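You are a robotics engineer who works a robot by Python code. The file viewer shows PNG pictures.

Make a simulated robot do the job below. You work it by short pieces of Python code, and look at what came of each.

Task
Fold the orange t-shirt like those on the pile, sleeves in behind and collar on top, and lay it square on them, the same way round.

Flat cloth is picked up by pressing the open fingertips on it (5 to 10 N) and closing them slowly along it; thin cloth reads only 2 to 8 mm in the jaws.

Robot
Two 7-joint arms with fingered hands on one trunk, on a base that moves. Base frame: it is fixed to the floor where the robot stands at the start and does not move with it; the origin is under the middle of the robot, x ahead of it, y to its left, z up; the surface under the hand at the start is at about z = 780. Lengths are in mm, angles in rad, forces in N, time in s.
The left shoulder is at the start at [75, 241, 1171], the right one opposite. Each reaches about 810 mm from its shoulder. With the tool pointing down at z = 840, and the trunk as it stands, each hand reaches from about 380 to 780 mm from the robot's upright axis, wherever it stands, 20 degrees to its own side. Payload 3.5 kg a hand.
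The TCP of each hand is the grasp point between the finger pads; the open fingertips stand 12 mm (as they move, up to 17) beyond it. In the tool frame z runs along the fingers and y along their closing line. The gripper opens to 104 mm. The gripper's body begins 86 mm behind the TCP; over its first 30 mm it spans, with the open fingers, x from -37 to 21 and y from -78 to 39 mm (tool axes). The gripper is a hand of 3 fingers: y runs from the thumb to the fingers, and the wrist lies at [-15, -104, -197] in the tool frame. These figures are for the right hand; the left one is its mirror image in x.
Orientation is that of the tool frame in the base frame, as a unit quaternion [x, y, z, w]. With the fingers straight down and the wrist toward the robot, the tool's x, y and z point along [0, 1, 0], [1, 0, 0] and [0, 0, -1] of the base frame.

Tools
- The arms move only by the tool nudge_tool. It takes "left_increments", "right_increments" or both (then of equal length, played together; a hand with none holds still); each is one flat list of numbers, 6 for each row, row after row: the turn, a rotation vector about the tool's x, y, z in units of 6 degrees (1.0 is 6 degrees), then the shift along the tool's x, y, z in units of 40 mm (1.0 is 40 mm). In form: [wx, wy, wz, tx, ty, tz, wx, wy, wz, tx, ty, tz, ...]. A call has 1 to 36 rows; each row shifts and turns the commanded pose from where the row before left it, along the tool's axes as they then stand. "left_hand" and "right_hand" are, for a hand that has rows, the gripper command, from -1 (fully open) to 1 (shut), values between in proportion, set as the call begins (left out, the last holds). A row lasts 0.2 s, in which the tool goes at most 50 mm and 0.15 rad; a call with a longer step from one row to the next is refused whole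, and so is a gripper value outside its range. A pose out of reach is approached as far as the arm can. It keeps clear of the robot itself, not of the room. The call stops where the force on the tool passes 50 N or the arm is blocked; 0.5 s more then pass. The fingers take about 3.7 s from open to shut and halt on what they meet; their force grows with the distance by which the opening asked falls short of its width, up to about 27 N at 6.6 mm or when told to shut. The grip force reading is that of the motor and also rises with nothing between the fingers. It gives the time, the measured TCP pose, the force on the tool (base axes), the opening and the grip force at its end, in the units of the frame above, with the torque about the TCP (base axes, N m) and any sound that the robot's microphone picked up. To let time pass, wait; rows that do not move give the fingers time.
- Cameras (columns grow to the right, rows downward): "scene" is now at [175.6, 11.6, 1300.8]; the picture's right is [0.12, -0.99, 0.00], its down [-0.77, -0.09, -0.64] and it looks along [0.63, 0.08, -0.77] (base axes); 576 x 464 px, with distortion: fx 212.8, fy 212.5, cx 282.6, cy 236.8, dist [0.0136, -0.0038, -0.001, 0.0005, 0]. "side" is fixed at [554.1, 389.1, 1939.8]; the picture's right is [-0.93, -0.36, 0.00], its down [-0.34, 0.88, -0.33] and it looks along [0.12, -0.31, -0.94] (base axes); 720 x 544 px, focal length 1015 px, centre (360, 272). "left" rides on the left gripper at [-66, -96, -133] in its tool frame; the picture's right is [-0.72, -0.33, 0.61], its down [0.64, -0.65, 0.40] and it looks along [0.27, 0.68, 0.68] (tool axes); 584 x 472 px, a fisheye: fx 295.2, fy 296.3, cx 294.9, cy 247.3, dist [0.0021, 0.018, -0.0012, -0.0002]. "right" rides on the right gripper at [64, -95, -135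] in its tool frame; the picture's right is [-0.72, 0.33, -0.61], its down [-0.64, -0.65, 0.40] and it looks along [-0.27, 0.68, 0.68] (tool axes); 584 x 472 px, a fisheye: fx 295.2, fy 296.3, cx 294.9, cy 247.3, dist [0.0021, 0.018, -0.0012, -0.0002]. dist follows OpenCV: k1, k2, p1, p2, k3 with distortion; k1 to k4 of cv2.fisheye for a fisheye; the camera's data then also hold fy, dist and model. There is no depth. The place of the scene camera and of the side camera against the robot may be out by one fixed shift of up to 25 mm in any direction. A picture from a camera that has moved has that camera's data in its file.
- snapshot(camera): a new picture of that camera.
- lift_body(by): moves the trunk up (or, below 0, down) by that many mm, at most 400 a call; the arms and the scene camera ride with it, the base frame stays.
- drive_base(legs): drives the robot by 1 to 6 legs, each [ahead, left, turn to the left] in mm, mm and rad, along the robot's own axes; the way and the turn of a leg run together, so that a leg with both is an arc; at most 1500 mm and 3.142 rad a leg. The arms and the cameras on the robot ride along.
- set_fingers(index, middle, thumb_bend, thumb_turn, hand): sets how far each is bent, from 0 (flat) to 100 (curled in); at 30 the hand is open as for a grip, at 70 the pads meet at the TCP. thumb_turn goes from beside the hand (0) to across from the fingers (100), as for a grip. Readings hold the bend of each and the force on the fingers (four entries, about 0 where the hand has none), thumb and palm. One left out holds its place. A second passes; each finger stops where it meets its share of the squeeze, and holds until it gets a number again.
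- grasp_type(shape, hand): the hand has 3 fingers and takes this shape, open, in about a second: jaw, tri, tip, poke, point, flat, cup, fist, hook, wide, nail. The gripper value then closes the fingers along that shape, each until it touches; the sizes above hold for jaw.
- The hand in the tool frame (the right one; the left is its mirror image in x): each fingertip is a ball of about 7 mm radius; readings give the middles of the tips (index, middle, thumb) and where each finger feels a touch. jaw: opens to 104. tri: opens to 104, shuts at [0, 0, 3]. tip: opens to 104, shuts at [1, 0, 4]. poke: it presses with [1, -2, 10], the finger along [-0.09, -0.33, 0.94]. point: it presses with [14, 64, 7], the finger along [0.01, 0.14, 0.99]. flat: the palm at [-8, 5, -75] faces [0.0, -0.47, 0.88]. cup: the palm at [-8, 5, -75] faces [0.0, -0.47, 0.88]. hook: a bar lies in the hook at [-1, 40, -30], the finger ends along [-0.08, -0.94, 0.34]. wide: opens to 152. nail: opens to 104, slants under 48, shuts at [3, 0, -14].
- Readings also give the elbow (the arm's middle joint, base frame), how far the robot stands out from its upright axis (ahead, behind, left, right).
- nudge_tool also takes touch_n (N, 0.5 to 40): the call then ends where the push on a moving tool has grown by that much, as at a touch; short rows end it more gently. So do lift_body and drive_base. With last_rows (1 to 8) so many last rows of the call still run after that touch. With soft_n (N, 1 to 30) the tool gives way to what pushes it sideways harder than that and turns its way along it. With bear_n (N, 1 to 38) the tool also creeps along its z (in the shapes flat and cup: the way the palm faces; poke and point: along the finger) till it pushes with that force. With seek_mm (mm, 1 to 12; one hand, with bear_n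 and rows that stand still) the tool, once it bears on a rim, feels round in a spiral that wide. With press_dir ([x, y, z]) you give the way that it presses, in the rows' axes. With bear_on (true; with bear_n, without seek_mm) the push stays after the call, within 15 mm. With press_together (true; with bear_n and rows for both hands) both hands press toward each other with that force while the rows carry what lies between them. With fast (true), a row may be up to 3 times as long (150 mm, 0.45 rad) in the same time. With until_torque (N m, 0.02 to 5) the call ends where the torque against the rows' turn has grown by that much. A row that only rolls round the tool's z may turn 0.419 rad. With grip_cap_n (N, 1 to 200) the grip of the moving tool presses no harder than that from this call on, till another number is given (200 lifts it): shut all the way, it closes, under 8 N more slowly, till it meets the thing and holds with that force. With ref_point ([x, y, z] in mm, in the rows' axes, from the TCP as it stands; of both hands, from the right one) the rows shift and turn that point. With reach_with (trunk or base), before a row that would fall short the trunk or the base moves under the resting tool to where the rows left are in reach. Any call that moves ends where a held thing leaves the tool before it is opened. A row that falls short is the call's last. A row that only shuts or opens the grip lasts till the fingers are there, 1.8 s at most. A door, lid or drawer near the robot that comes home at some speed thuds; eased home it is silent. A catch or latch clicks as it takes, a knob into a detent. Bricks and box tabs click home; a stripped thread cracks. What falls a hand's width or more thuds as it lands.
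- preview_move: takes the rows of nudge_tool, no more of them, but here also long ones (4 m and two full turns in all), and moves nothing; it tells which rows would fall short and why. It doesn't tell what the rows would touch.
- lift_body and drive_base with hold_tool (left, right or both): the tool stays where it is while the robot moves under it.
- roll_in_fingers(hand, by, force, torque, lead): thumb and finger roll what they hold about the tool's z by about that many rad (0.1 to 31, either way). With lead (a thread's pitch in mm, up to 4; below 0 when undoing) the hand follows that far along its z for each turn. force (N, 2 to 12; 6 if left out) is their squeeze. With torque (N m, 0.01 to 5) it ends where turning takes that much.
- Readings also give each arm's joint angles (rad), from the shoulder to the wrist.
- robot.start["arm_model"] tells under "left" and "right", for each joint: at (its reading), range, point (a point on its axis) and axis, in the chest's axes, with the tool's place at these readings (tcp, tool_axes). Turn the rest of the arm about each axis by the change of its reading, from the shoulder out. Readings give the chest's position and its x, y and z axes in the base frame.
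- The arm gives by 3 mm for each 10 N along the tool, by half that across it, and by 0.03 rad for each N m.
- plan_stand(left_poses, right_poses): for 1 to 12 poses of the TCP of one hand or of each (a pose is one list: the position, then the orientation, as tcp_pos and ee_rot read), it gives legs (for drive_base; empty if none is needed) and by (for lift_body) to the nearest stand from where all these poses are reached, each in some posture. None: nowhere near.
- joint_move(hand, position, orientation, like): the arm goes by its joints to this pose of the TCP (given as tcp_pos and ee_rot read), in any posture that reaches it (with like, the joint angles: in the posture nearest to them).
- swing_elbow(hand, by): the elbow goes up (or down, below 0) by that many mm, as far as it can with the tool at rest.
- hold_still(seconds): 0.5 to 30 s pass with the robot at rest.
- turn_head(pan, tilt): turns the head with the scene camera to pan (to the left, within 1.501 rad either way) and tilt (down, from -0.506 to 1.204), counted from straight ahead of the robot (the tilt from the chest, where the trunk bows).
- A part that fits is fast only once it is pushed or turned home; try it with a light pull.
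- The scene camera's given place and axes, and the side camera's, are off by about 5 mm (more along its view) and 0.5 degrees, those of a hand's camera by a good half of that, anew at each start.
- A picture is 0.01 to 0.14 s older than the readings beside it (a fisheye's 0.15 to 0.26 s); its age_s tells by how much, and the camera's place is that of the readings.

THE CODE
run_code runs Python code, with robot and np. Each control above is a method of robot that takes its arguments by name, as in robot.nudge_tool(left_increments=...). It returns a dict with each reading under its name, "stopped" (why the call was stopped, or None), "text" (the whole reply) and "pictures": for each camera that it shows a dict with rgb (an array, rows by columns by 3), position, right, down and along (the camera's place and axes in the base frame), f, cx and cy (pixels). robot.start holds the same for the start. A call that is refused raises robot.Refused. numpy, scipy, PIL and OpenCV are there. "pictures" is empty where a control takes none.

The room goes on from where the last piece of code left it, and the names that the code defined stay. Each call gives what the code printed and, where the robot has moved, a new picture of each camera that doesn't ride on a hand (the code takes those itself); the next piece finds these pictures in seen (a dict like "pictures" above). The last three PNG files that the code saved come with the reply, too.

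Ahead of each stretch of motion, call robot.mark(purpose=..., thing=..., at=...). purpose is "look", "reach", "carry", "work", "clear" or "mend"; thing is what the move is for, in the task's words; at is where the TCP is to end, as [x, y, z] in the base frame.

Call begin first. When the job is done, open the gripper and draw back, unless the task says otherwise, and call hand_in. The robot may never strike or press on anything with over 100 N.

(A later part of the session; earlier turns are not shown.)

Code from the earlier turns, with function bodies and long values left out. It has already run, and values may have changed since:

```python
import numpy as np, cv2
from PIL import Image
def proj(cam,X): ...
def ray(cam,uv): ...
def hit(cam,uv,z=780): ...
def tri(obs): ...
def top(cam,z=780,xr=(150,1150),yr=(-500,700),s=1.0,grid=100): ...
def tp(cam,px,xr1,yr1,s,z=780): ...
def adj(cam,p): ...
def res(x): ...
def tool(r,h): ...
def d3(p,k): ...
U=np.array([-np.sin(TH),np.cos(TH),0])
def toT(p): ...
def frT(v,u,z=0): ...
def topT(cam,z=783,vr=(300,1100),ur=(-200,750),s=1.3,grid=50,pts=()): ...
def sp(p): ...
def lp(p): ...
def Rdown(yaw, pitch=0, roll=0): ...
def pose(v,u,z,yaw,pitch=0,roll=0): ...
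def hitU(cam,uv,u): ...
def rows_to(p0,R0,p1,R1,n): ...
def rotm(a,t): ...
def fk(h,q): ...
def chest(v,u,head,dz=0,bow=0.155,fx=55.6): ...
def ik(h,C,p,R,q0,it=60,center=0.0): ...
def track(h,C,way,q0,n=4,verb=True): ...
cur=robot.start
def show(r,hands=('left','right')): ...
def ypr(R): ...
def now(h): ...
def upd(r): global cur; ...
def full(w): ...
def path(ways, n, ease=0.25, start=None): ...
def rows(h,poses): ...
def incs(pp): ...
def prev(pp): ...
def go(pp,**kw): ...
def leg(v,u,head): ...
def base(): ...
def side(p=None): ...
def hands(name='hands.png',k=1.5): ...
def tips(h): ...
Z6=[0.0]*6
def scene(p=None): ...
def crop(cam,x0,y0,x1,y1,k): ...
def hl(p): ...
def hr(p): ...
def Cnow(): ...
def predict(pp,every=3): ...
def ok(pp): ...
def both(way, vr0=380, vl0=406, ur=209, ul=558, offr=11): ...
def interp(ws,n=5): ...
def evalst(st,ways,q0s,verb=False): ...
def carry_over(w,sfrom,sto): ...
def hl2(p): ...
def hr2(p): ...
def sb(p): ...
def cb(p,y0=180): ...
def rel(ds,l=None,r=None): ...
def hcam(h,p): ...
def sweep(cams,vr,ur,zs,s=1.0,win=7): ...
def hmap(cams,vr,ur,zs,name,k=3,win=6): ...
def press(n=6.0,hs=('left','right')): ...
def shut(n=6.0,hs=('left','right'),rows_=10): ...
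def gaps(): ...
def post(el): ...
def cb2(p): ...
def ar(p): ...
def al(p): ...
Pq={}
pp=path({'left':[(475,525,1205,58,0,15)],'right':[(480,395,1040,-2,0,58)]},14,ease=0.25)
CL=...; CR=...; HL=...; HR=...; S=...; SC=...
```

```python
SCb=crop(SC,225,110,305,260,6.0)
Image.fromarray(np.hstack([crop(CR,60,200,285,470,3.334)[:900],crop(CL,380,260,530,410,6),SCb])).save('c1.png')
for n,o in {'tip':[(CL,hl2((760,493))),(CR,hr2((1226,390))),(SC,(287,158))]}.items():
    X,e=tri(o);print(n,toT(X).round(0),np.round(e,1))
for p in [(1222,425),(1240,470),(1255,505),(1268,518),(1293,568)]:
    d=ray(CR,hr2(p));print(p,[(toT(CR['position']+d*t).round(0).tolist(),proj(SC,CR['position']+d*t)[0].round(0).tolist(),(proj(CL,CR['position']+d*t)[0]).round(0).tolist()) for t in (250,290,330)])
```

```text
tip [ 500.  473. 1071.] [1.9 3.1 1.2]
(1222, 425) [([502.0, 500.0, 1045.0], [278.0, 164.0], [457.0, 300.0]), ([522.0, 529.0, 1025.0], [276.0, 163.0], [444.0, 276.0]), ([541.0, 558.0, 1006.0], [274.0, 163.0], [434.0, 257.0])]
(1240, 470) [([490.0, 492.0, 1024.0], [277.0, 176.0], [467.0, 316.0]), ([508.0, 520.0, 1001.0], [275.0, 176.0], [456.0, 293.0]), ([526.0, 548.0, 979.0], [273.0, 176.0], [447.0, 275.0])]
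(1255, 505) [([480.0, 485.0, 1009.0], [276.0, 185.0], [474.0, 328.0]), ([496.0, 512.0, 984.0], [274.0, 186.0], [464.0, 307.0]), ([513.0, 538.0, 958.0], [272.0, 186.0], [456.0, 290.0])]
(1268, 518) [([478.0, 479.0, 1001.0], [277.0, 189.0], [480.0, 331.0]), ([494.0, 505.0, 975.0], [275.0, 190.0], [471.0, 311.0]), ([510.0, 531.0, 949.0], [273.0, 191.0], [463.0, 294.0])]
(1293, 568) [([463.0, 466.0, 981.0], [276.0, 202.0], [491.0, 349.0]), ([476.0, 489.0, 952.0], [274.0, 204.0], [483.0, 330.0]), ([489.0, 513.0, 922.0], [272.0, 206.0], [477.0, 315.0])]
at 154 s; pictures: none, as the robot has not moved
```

View /workdir/runs/start0/c1.png

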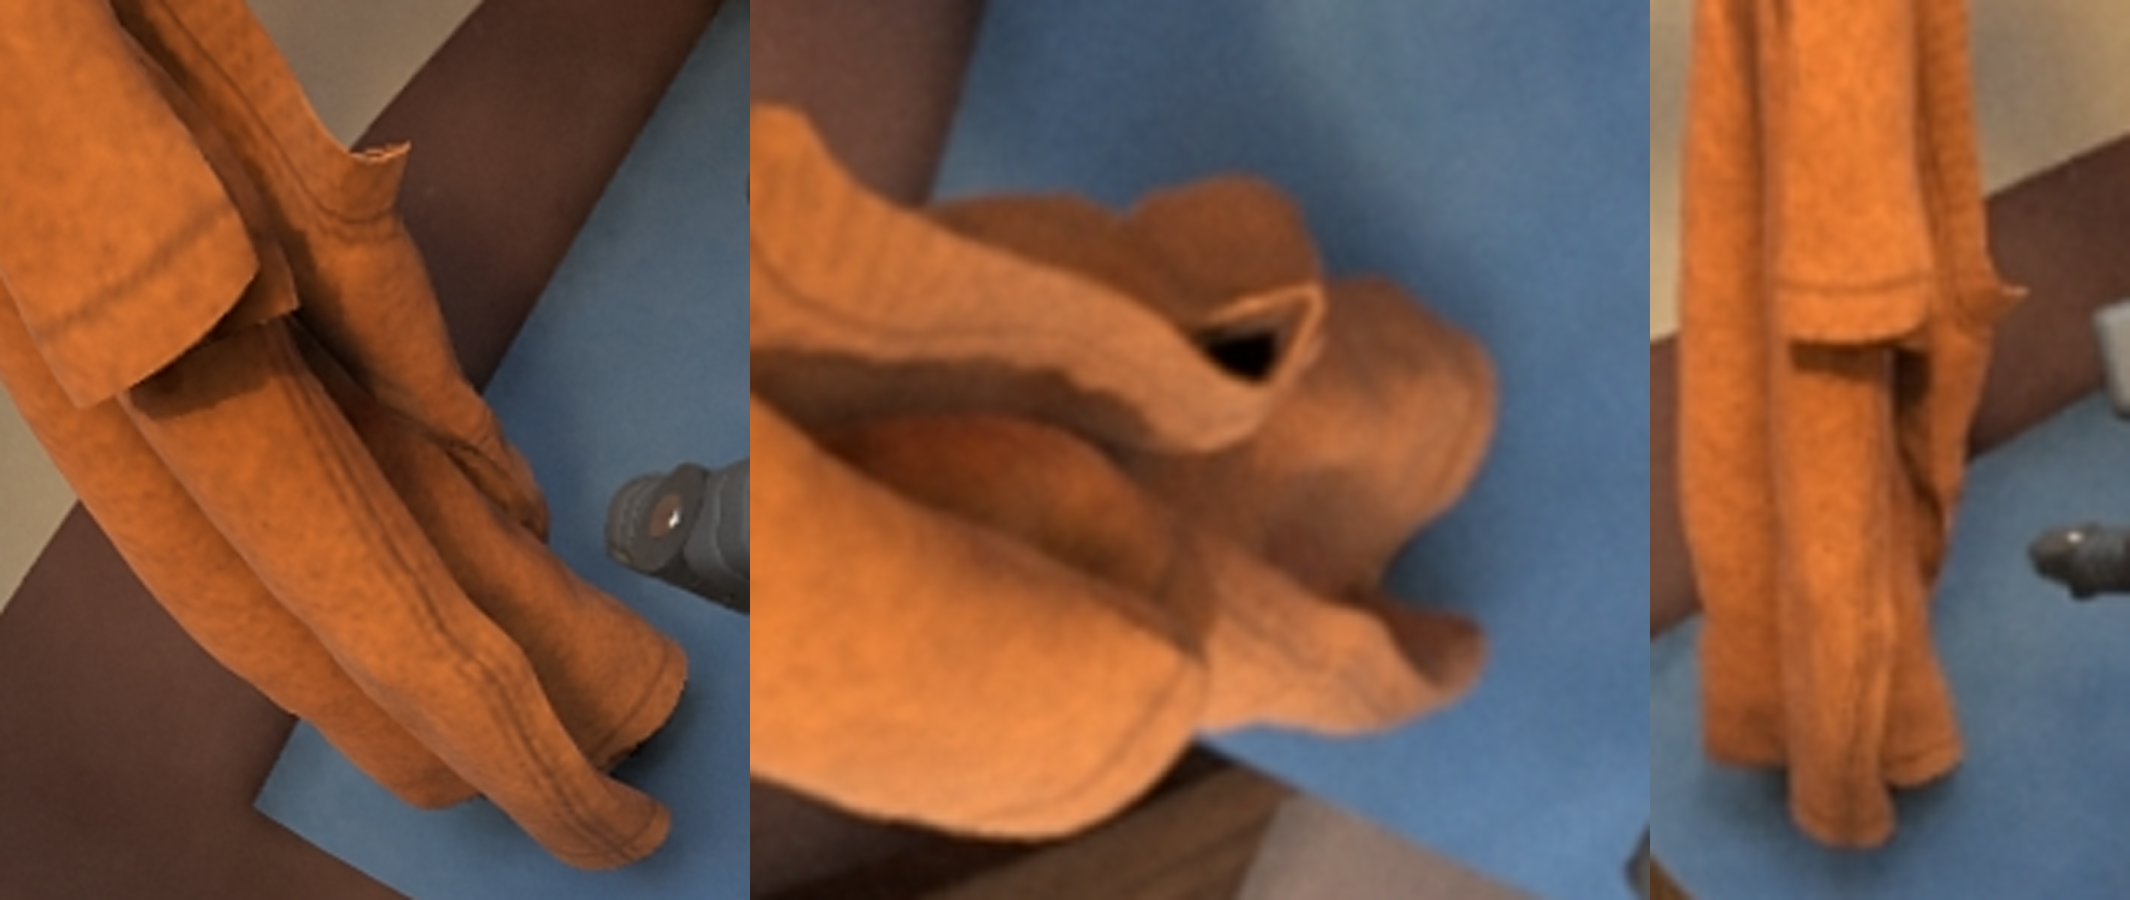

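```python
pp=path({'right':[(503,455,1040,-6,0,64),(508,520,1020,-8,0,66)]},10,ease=0.25)
prev(pp);predict(pp,5)
if ok(pp):
    r=go(pp,right_hand=0.15)
    HL,HR=hands(k=1.6);S=side();SC=scene()
    CL,CR=hcam('left',HL),hcam('right',HR)
```

```text
right_increments max step 16.6 mm 2.1 deg
every row is in reach
r [ 503.  457. 1040.   -6.    0.   64.] e0 elb [ 558.   71. 1085.] u range 66 177 q4,6,7 [ 1.95 -1.64  2.75]
r [ 508.  520. 1020.   -8.    0.   66.] e0 elb [ 526.  112. 1078.] u range 104 199 q4,6,7 [ 1.63 -1.51  2.79]
t 156.2 stopped None
  left [ 475.2  525.3 1204.6] ypr [58.   0.1 15. ] F [-1.0, -0.3, -1.5] w 0.0 gf 27.2 elb [ 174.  445. 1368.] q [ 2.48  0.1  -2.05  1.14  1.71 -1.56  1.09]
  right [ 508.4  520.6 1019.6] ypr [-7.9  0.1 66.1] F [0.2, 0.7, 0.5] w 43.9 gf 0.1 elb [ 519.  109. 1056.] q [ 1.32  0.07 -1.41  1.63 -0.05 -1.5   2.7 ]
at 157 s; pictures: scene, side, hands.png
```

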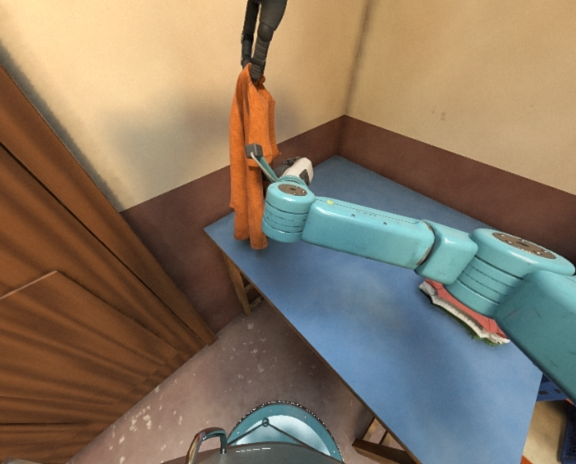

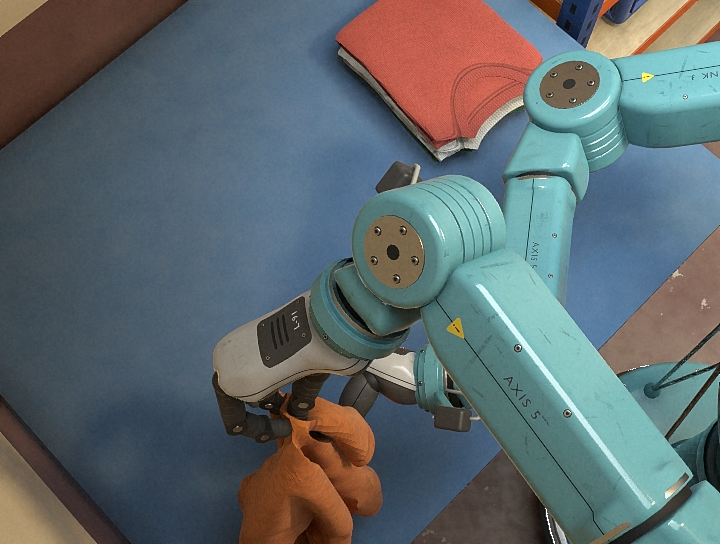

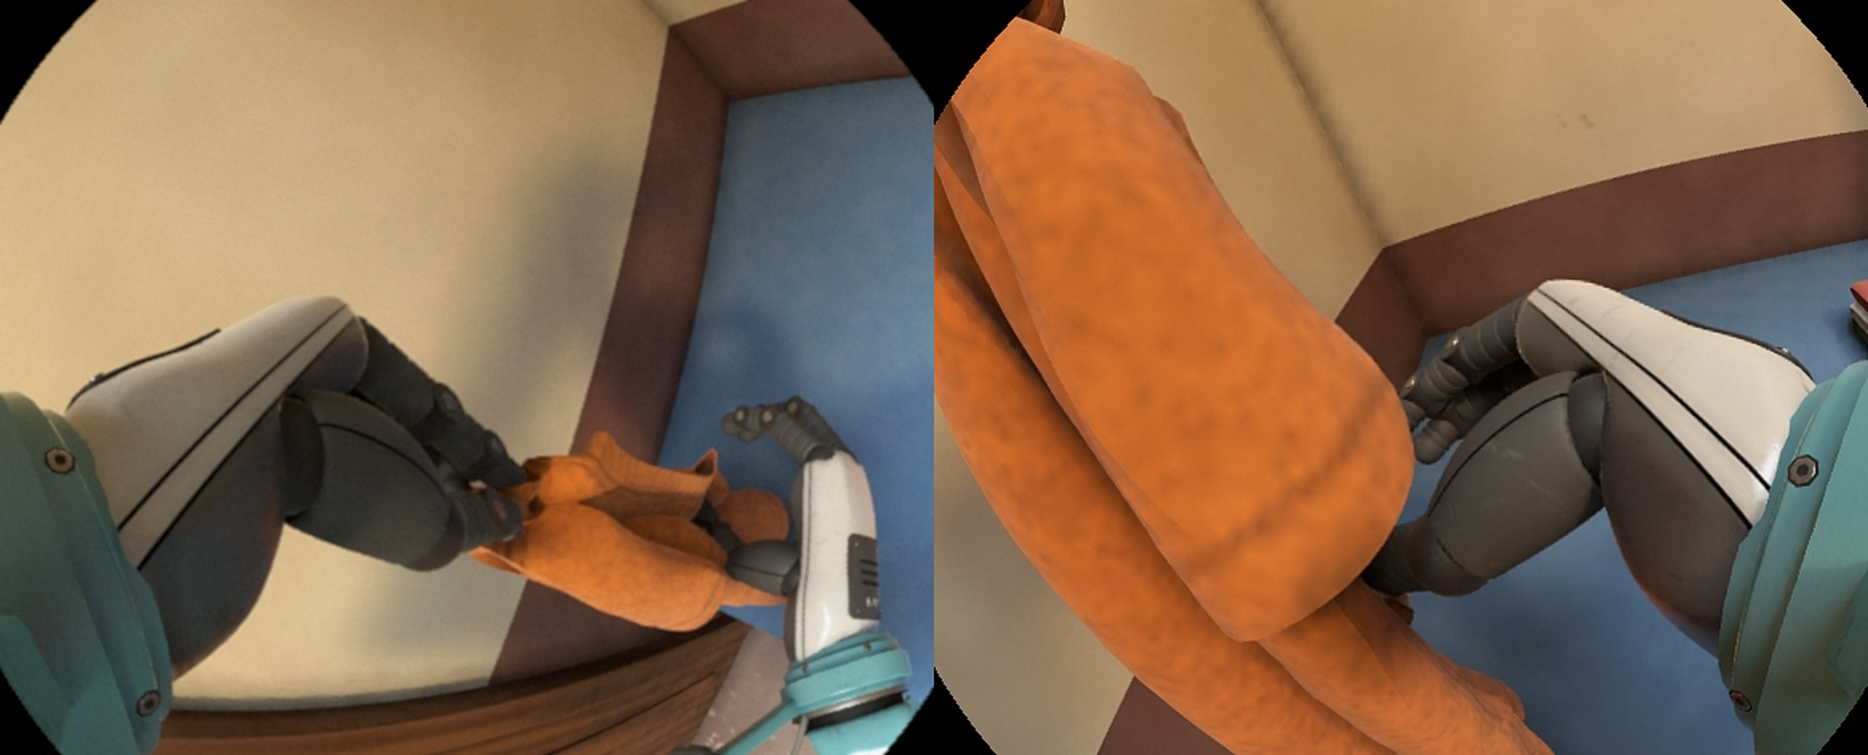

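```python
im=crop(CL,370,235,540,385,7)
for t in tips('right'):
    uv=proj(CL,frT(*t))[0];cv2.circle(im,(int((uv[0]-370+.5)*7),int((uv[1]-235+.5)*7)),5,(0,255,0),-1);print(t.round(0))
Image.fromarray(im).save('c2.png')
for p in [(714,451),(716,500),(730,490)]:print(p,[toT(hit(CL,hl2(p),z)).round(0).tolist() for z in (1075,1050,1020,985)])
r=upd(robot.preview_move(right_increments=Z6))
```

```text
[ 539.  522. 1023.]
[ 536.  516. 1009.]
[ 479.  527. 1019.]
(714, 451) [[516.0, 503.0, 1075.0], [516.0, 514.0, 1050.0], [517.0, 528.0, 1020.0], [519.0, 543.0, 985.0]]
(716, 500) [[491.0, 493.0, 1075.0], [490.0, 503.0, 1050.0], [487.0, 516.0, 1020.0], [485.0, 530.0, 985.0]]
(730, 490) [[499.0, 487.0, 1075.0], [498.0, 497.0, 1050.0], [496.0, 508.0, 1020.0], [495.0, 522.0, 985.0]]
at 158 s; pictures: scene, side, c2.png
```

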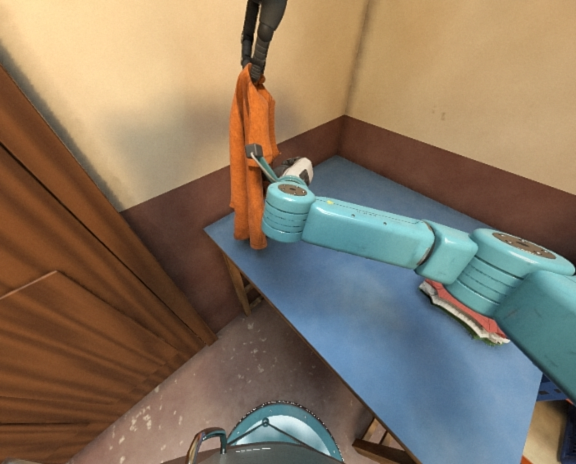

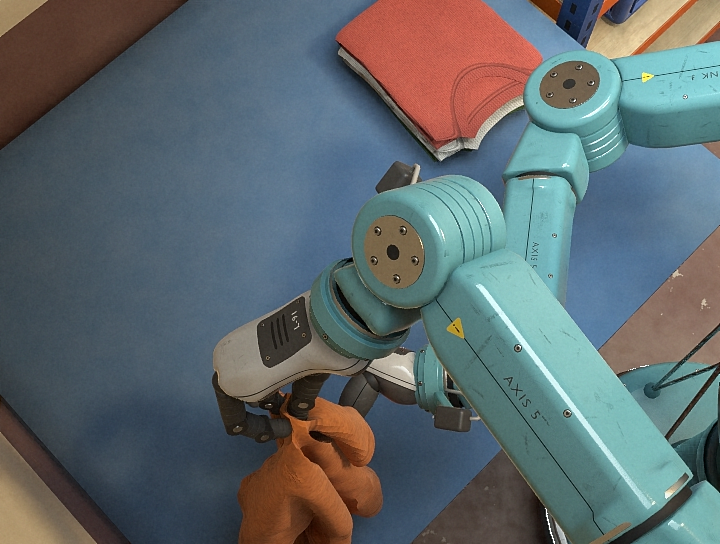

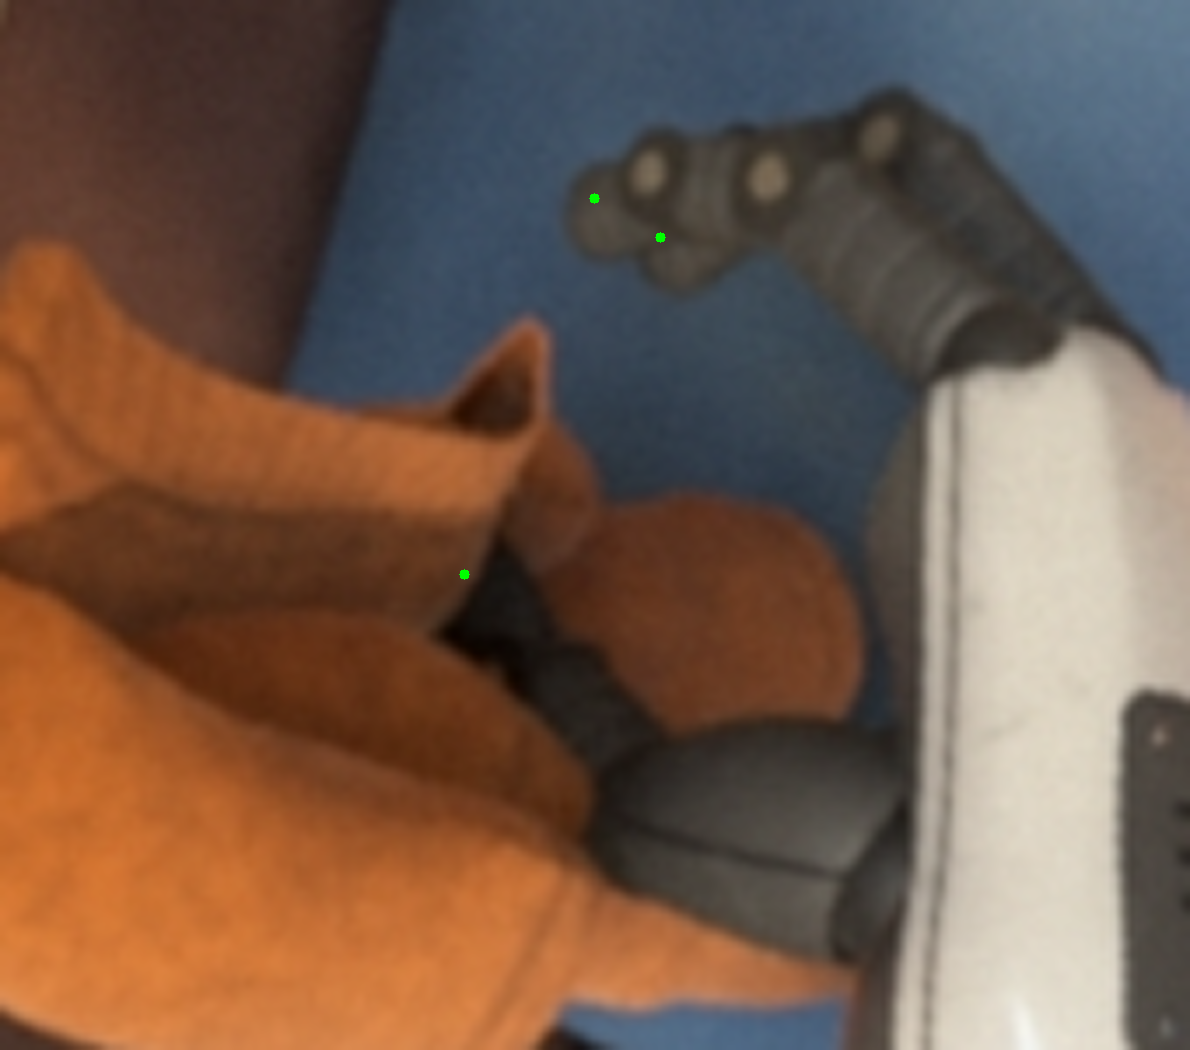

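```python
r0=now('right')
pp=path({'right':[r0+[-14,-2,0,0,0,0]]},4)
r=go(pp)
upd(robot.hold_still(seconds=0.5))
HL,HR=hands(k=1.0);CL,CR=hcam('left',HL),hcam('right',HR)
im=crop(CL,370,235,540,385,7)
for t in tips('right'):
    uv=proj(CL,frT(*t))[0];cv2.circle(im,(int((uv[0]-370+.5)*7),int((uv[1]-235+.5)*7)),5,(0,255,0),-1);print(t.round(0))
Image.fromarray(im).save('c2.png')
```

```text
t 158.8 stopped None
  left [ 475.2  525.3 1204.9] ypr [58.   0.1 15. ] F [-1.0, -0.5, -1.3] w 0.0 gf 26.8 elb [ 174.  445. 1368.] q [ 2.48  0.1  -2.05  1.14  1.71 -1.56  1.09]
  right [ 494.2  518.6 1019.8] ypr [-7.7  0.1 66. ] F [0.2, 1.4, 1.0] w 43.9 gf 0.1 elb [ 514.  113. 1053.] q [ 1.31  0.05 -1.41  1.65 -0.07 -1.54  2.7 ]
[ 525.  520. 1023.]
[ 523.  513. 1009.]
[ 465.  525. 1019.]
at 160 s; pictures: scene, side, hands.png, c2.png
```

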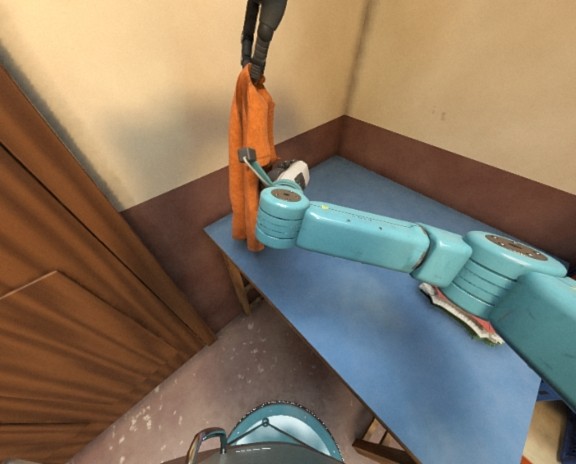

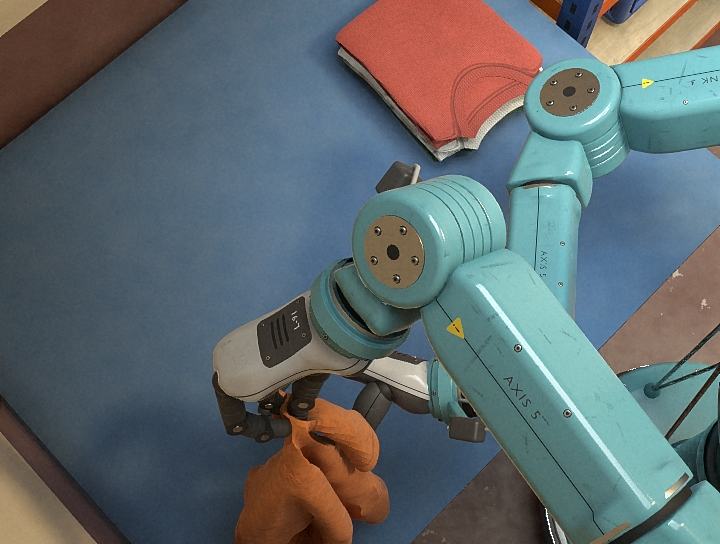

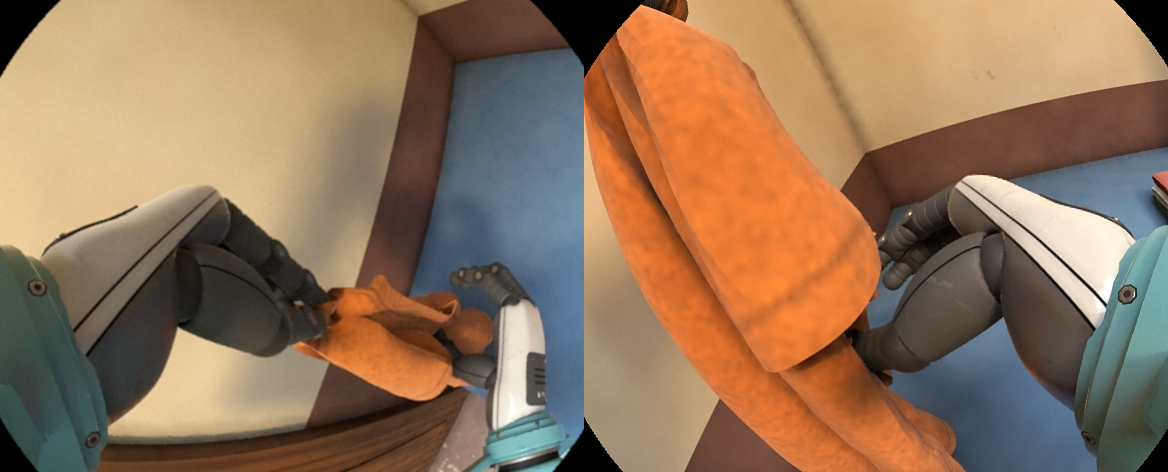

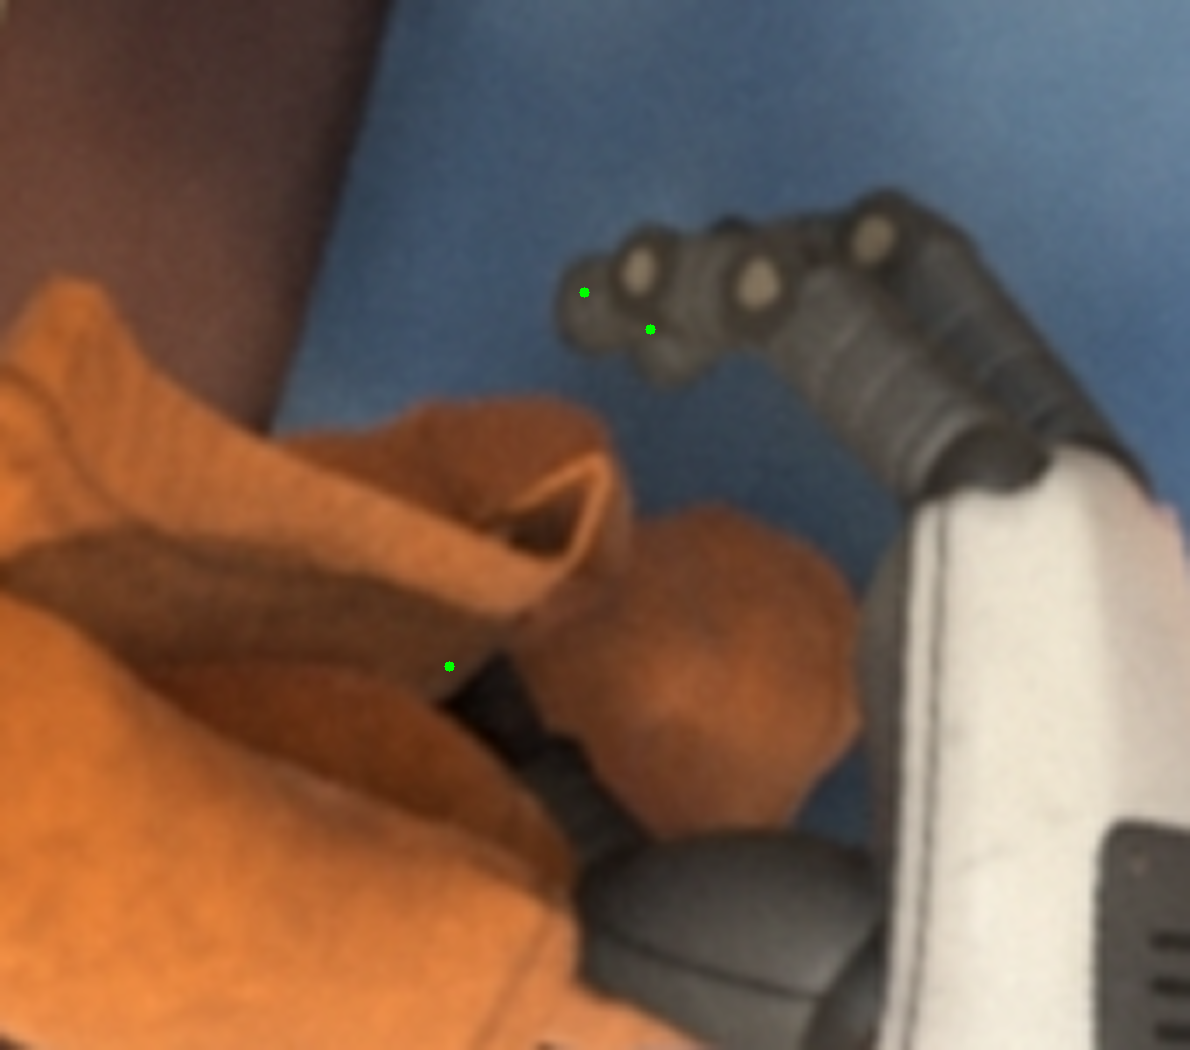

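```python
rw=[0,0,0,0,-1.2/40,1.2/40]*6+Z6*3
r=upd(robot.nudge_tool(right_increments=rw,right_hand=1));show(r,('right',));gaps()
HL,HR=hands(k=1.0);CL,CR=hcam('left',HL),hcam('right',HR)
im=crop(CL,370,235,540,385,5)
Image.fromarray(im).save('c2.png')
```

```text
t 161.9 stopped None
  right [ 488.4  525.7 1017. ] ypr [-7.7  0.1 66.1] F [0.5, 0.8, 0.3] w 0.0 gf 26.9 elb [ 507.  119. 1051.] q [ 1.31  0.02 -1.41  1.61 -0.08 -1.54  2.7 ]
  left [[-6.5, 4.3, 4.1], [12.3, 3.1, 3.1], [2.6, -7.2, 3.2]] gaps [0.7 0.1]
  right [[8.8, 3.5, 4.2], [-10.1, 4.1, 4.9], [0.1, -5.5, 2.9]] gaps [-1.4  0.1]
at 162 s; pictures: scene, side, hands.png, c2.png
```

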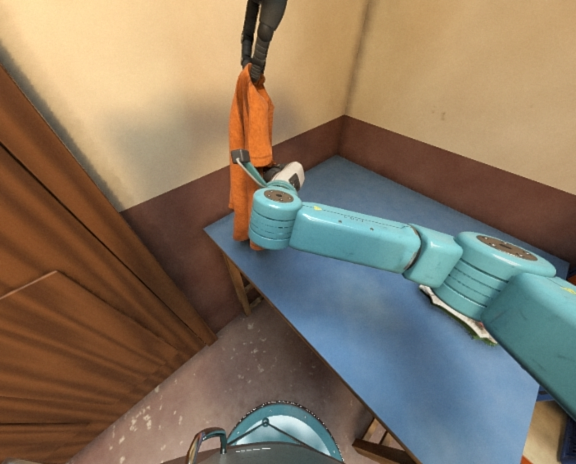

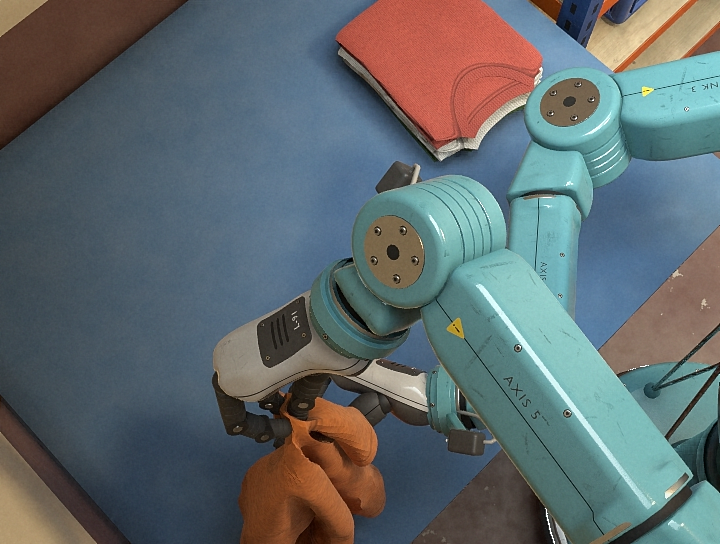

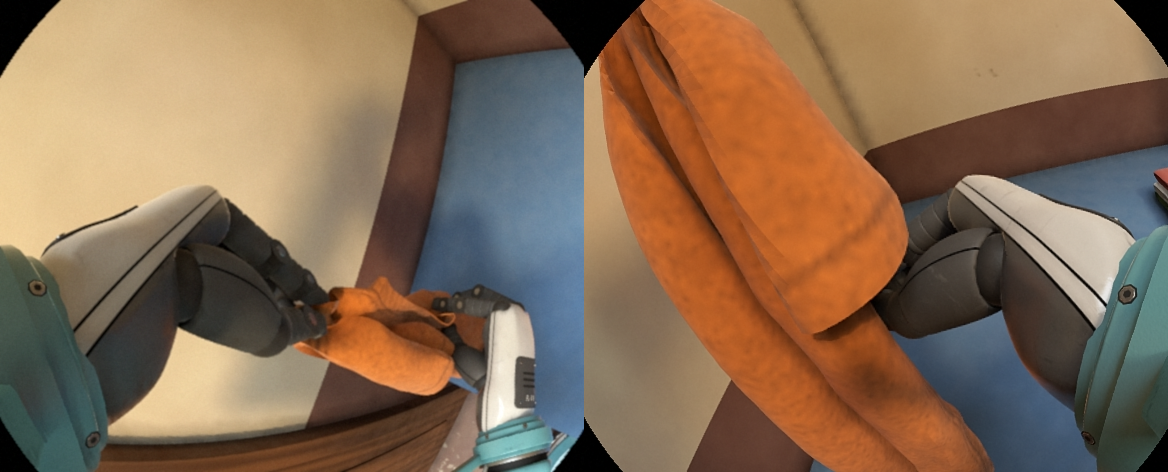

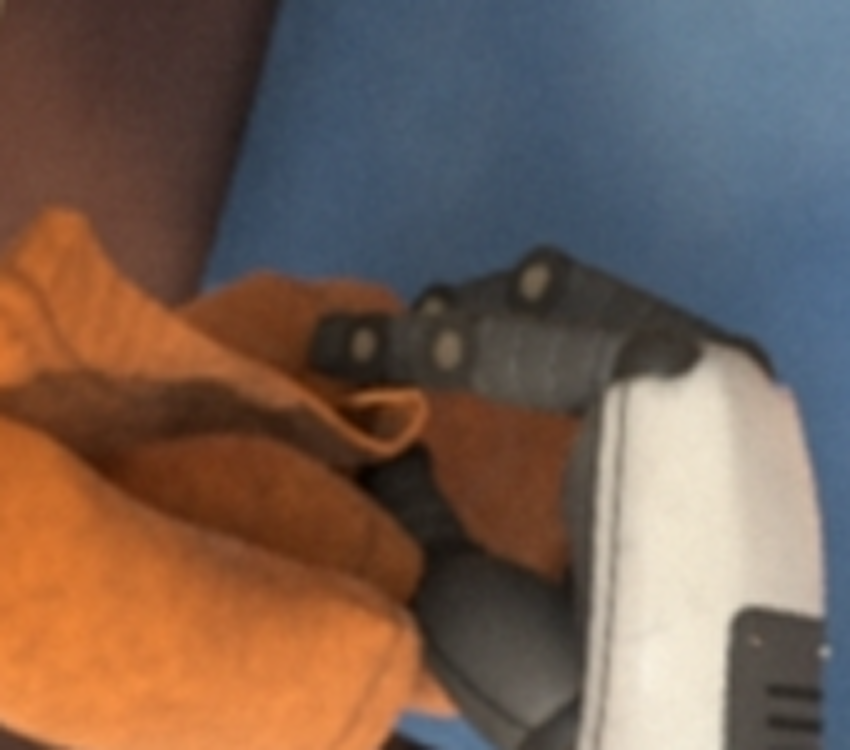

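```python
def spheres(h,w):
    R=Rdown(*w[3:]);p=frT(*w[:3]);m=1 if h=='right' else -1
    return [(p+R@np.array([a*m,b,c]),r_) for a,b,c,r_ in [(0,0,-5,18),(0,20,-55,32),(0,-35,-55,28),(0,0,-100,40),(-8,-50,-140,42),(-15,-104,-197,50),(69,-104,-144,22),(30,-95,-175,18)]]
def hgap(pp):
    return min(np.linalg.norm(a-b)-ra-rb for wl,wr in zip(pp['left'],pp['right']) for a,ra in spheres('left',wl) for b,rb in spheres('right',wr))
def elbs(pp):
    out={}
    for h,w in pp.items():
        q=np.array(cur[h+'_joint angles']);es=[];worst=0
        for a in w:
            q,e,er,pts=ik(h,Cnow(),frT(*a[:3]),Rdown(*a[3:]),q);es.append(pts[3]);worst=max(worst,e)
        print(h,'ik err %.0f'%worst,'max elbow u %.0f'%max(e@U for e in es),'post %.0f'%min(post(e) for e in es),'min z %.0f'%min(e[2] for e in es),'end',toT(es[-1]).round(0),q.round(2))
pp=path({'left':[(460,535,1208,36,0,18),(441,552,1212,13,0,22),(424,568,1216,-5,0,25)],'right':[(552,532,1049,20,14,48),(601,552,1120,52,32,23),(609,568,1216,82,45,0)]},24,ease=0.2)
print(np.linalg.norm(pp['left'][:,:3]-pp['right'][:,:3],axis=1).round(0),hgap(pp));prev(pp);elbs(pp)
if ok(pp) and hgap(pp)>10:
    r=go(pp);gaps()
    HL,HR=hands(k=1.3)
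```

```text
[188. 187. 186. 185. 184. 184. 184. 184. 184. 184. 185. 185. 186. 186.
 185. 184. 183. 182. 181. 182. 182. 183. 184. 185.] 68.10558347821097
left_increments max step 3.5 mm 3.7 deg
right_increments max step 14.9 mm 5.6 deg
every row is in reach
left ik err 0 max elbow u 542 post 753 min z 1339 end [  43.  542. 1339.] [ 2.49  0.66 -1.88  1.61  1.69 -1.13  0.05]
right ik err 0 max elbow u 116 post 219 min z 1054 end [ 544.   79. 1280.] [ 2.13  0.19 -1.94  1.07  1.57 -0.11  0.49]
t 168.0 stopped None
  left [ 424.1  569.1 1215.8] ypr [-5.1  0.  24.9] F [-0.2, -0.1, -1.9] w 0.0 gf 26.8 elb [  42.  541. 1340.] q [ 2.49  0.66 -1.88  1.61  1.7  -1.12  0.04]
  right [ 609.7  568.1 1215.9] ypr [81.4 44.8  0. ] F [0.1, 1.2, -0.8] w 0.0 gf 26.8 elb [ 550.   78. 1268.] q [ 2.08  0.21 -1.83  1.07  1.44 -0.18  0.52]
  left [[-7.1, 4.1, 5.4], [12.1, 3.2, 2.3], [0.5, -8.3, 3.7]] gaps [0.6 2.4]
  right [[6.8, 0.7, 4.6], [-14.2, 2.7, 5.5], [-3.3, -4.8, 3.5]] gaps [-2.4 -0.6]
at 168 s; pictures: scene, side, hands.png
```

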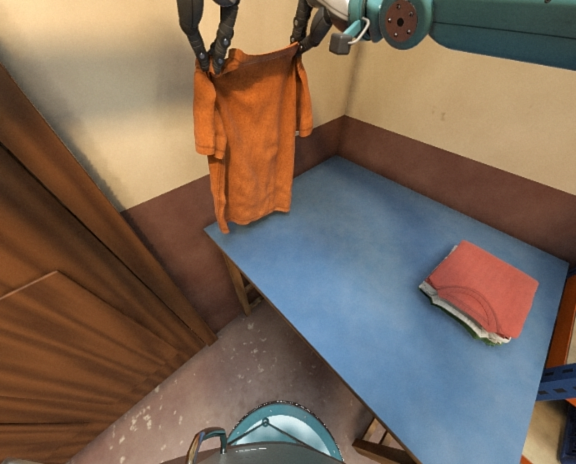

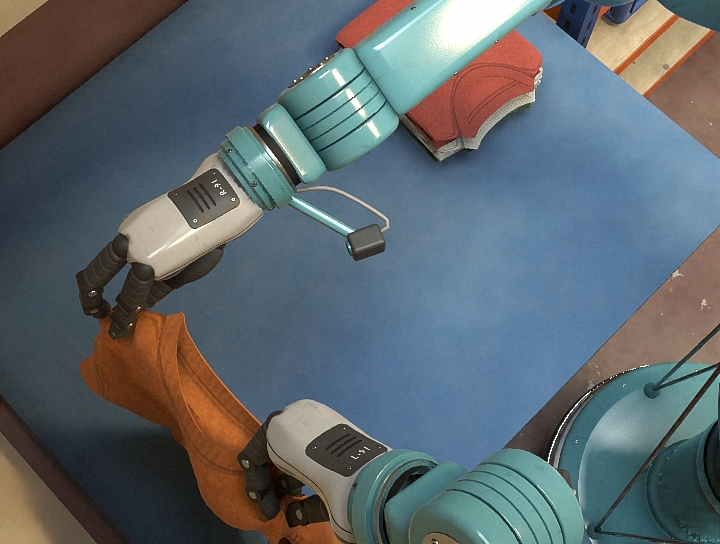

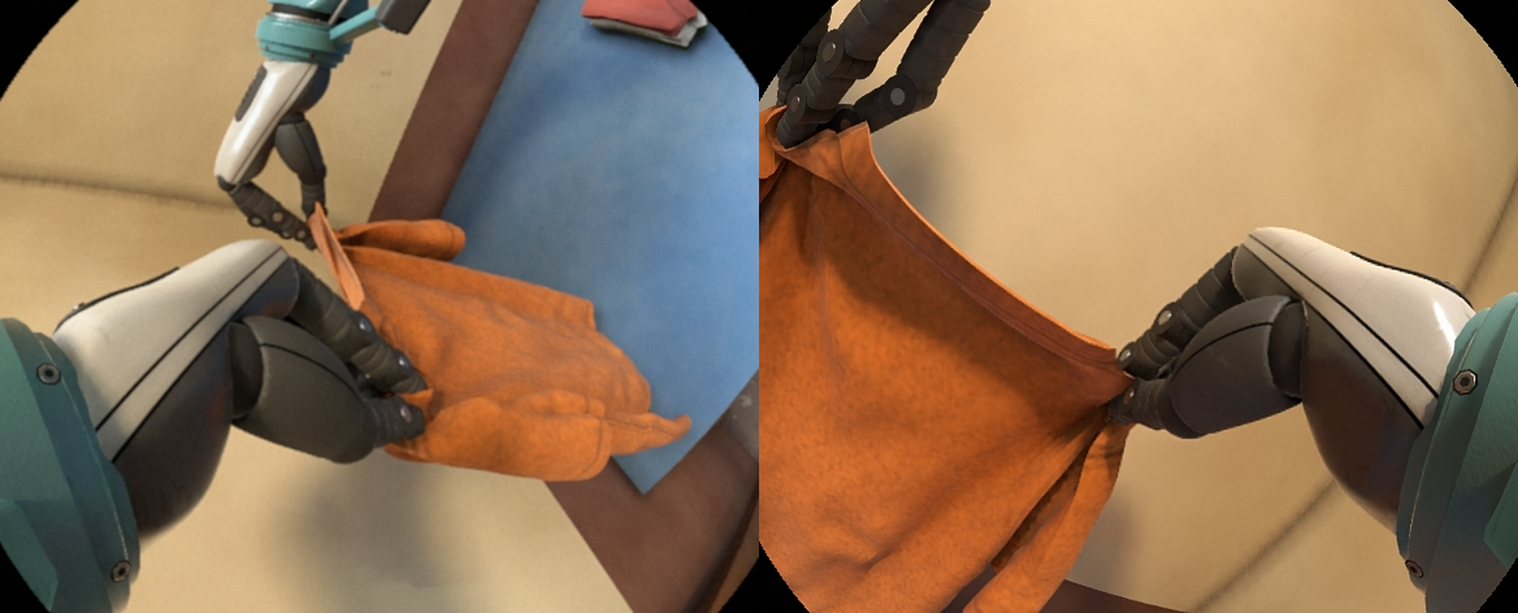

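```python
S=side();SC=scene();CL,CR=hcam('left',HL),hcam('right',HR)
Image.fromarray(np.hstack([crop(SC,180,40,330,245,4.4)[:900],crop(CL,240,150,540,375,4)])).save('c3.png')
for n,o in {'near corner':[(CL,d3((688,420),1.3)),(SC,(226,233))],'far corner':[(CL,d3((593,303),1.3)),(SC,(290,211))],'hem mid':[(CL,d3((650,390),1.3)),(SC,(242,224))],'far cuff':[(CL,d3((465,237),1.3)),(SC,(308,135))]}.items():
    X,e=tri(o);print(n,toT(X).round(0),np.round(e,1))
r=upd(robot.preview_move(right_increments=Z6))
```

```text
near corner [373. 577. 851.] [0. 0.]
far corner [601. 562. 794.] [6.1 6.1]
hem mid [435. 589. 833.] [1.2 1.2]
far cuff [ 636.  541. 1046.] [4.9 4.9]
at 169 s; pictures: scene, side, c3.png
```

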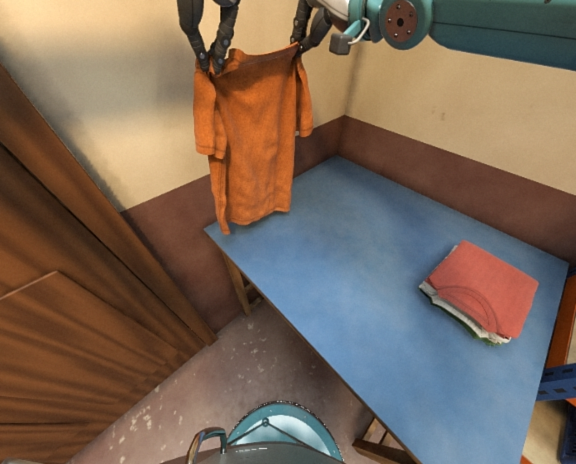

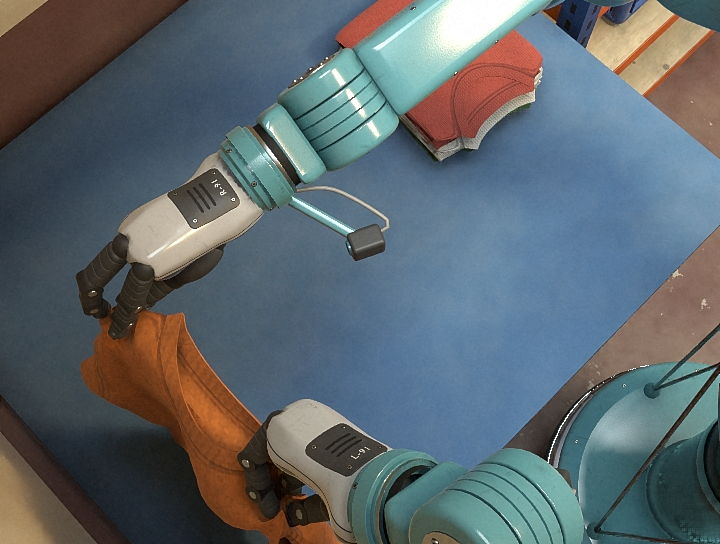

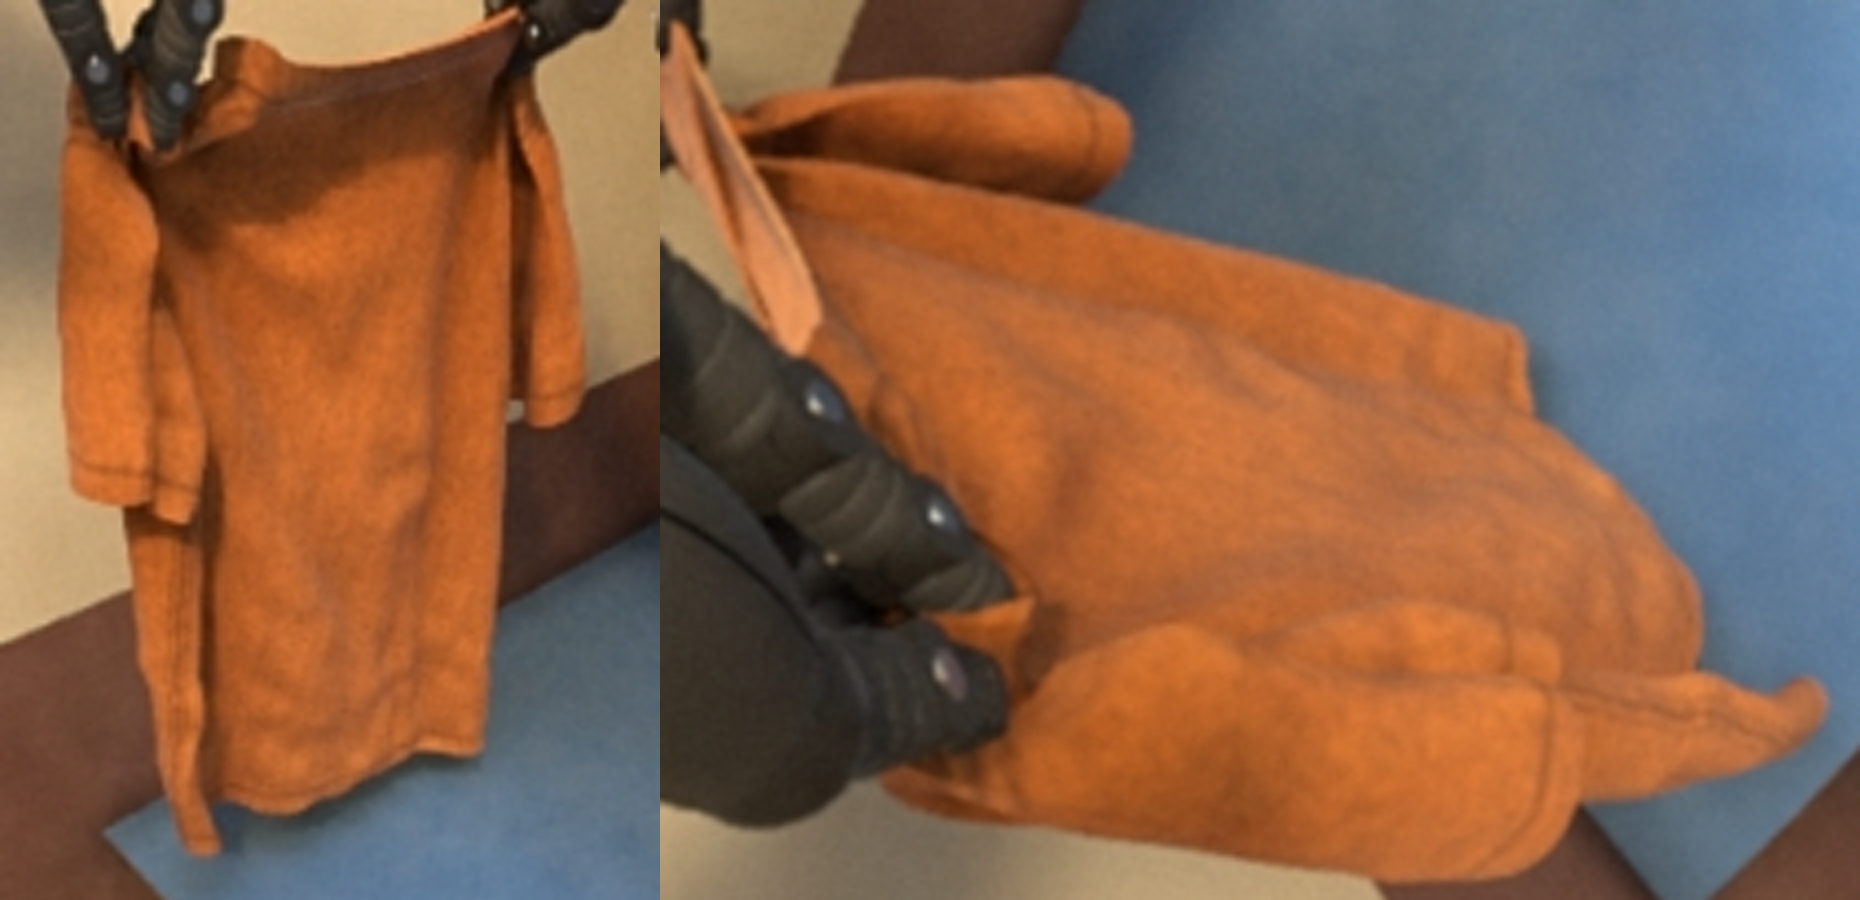

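```python
pp=path({'left':[(426,592,1200,-5,0,25),(430,545,1160,-5,0,25),(436,420,1042,-5,0,23)],'right':[(611,591,1200,82,45,0),(615,544,1160,82,42,0),(621,419,1042,80,33,0)]},20,ease=0.15)
prev(pp);elbs(pp)
if ok(pp):
    r=go(pp)
    HL,HR=hands(k=1.3)
```

```text
left_increments max step 17.5 mm 0.3 deg
right_increments max step 17.5 mm 0.9 deg
every row is in reach
left ik err 0 max elbow u 550 post 853 min z 1319 end [ 118.  531. 1319.] [ 2.32  0.45 -2.    2.1   1.17 -1.03  0.92]
right ik err 0 max elbow u 104 post 90 min z 1174 end [ 610.  -55. 1174.] [ 1.75  0.72 -1.67  1.73  0.76 -0.4   0.89]
t 173.8 stopped None
  left [ 435.4  419.3 1042. ] ypr [-5.   0.  23.3] F [0.4, 0.3, -1.0] w 0.0 gf 26.7 elb [ 118.  531. 1317.] q [ 2.31  0.45 -1.98  2.1   1.16 -1.04  0.92]
  right [ 621.1  419.  1041.3] ypr [80.2 33.3  0.1] F [-0.5, 2.3, 0.3] w 0.0 gf 26.8 elb [ 610.  -55. 1166.] q [ 1.71  0.72 -1.62  1.73  0.78 -0.41  0.83]
at 174 s; pictures: scene, side, hands.png
```

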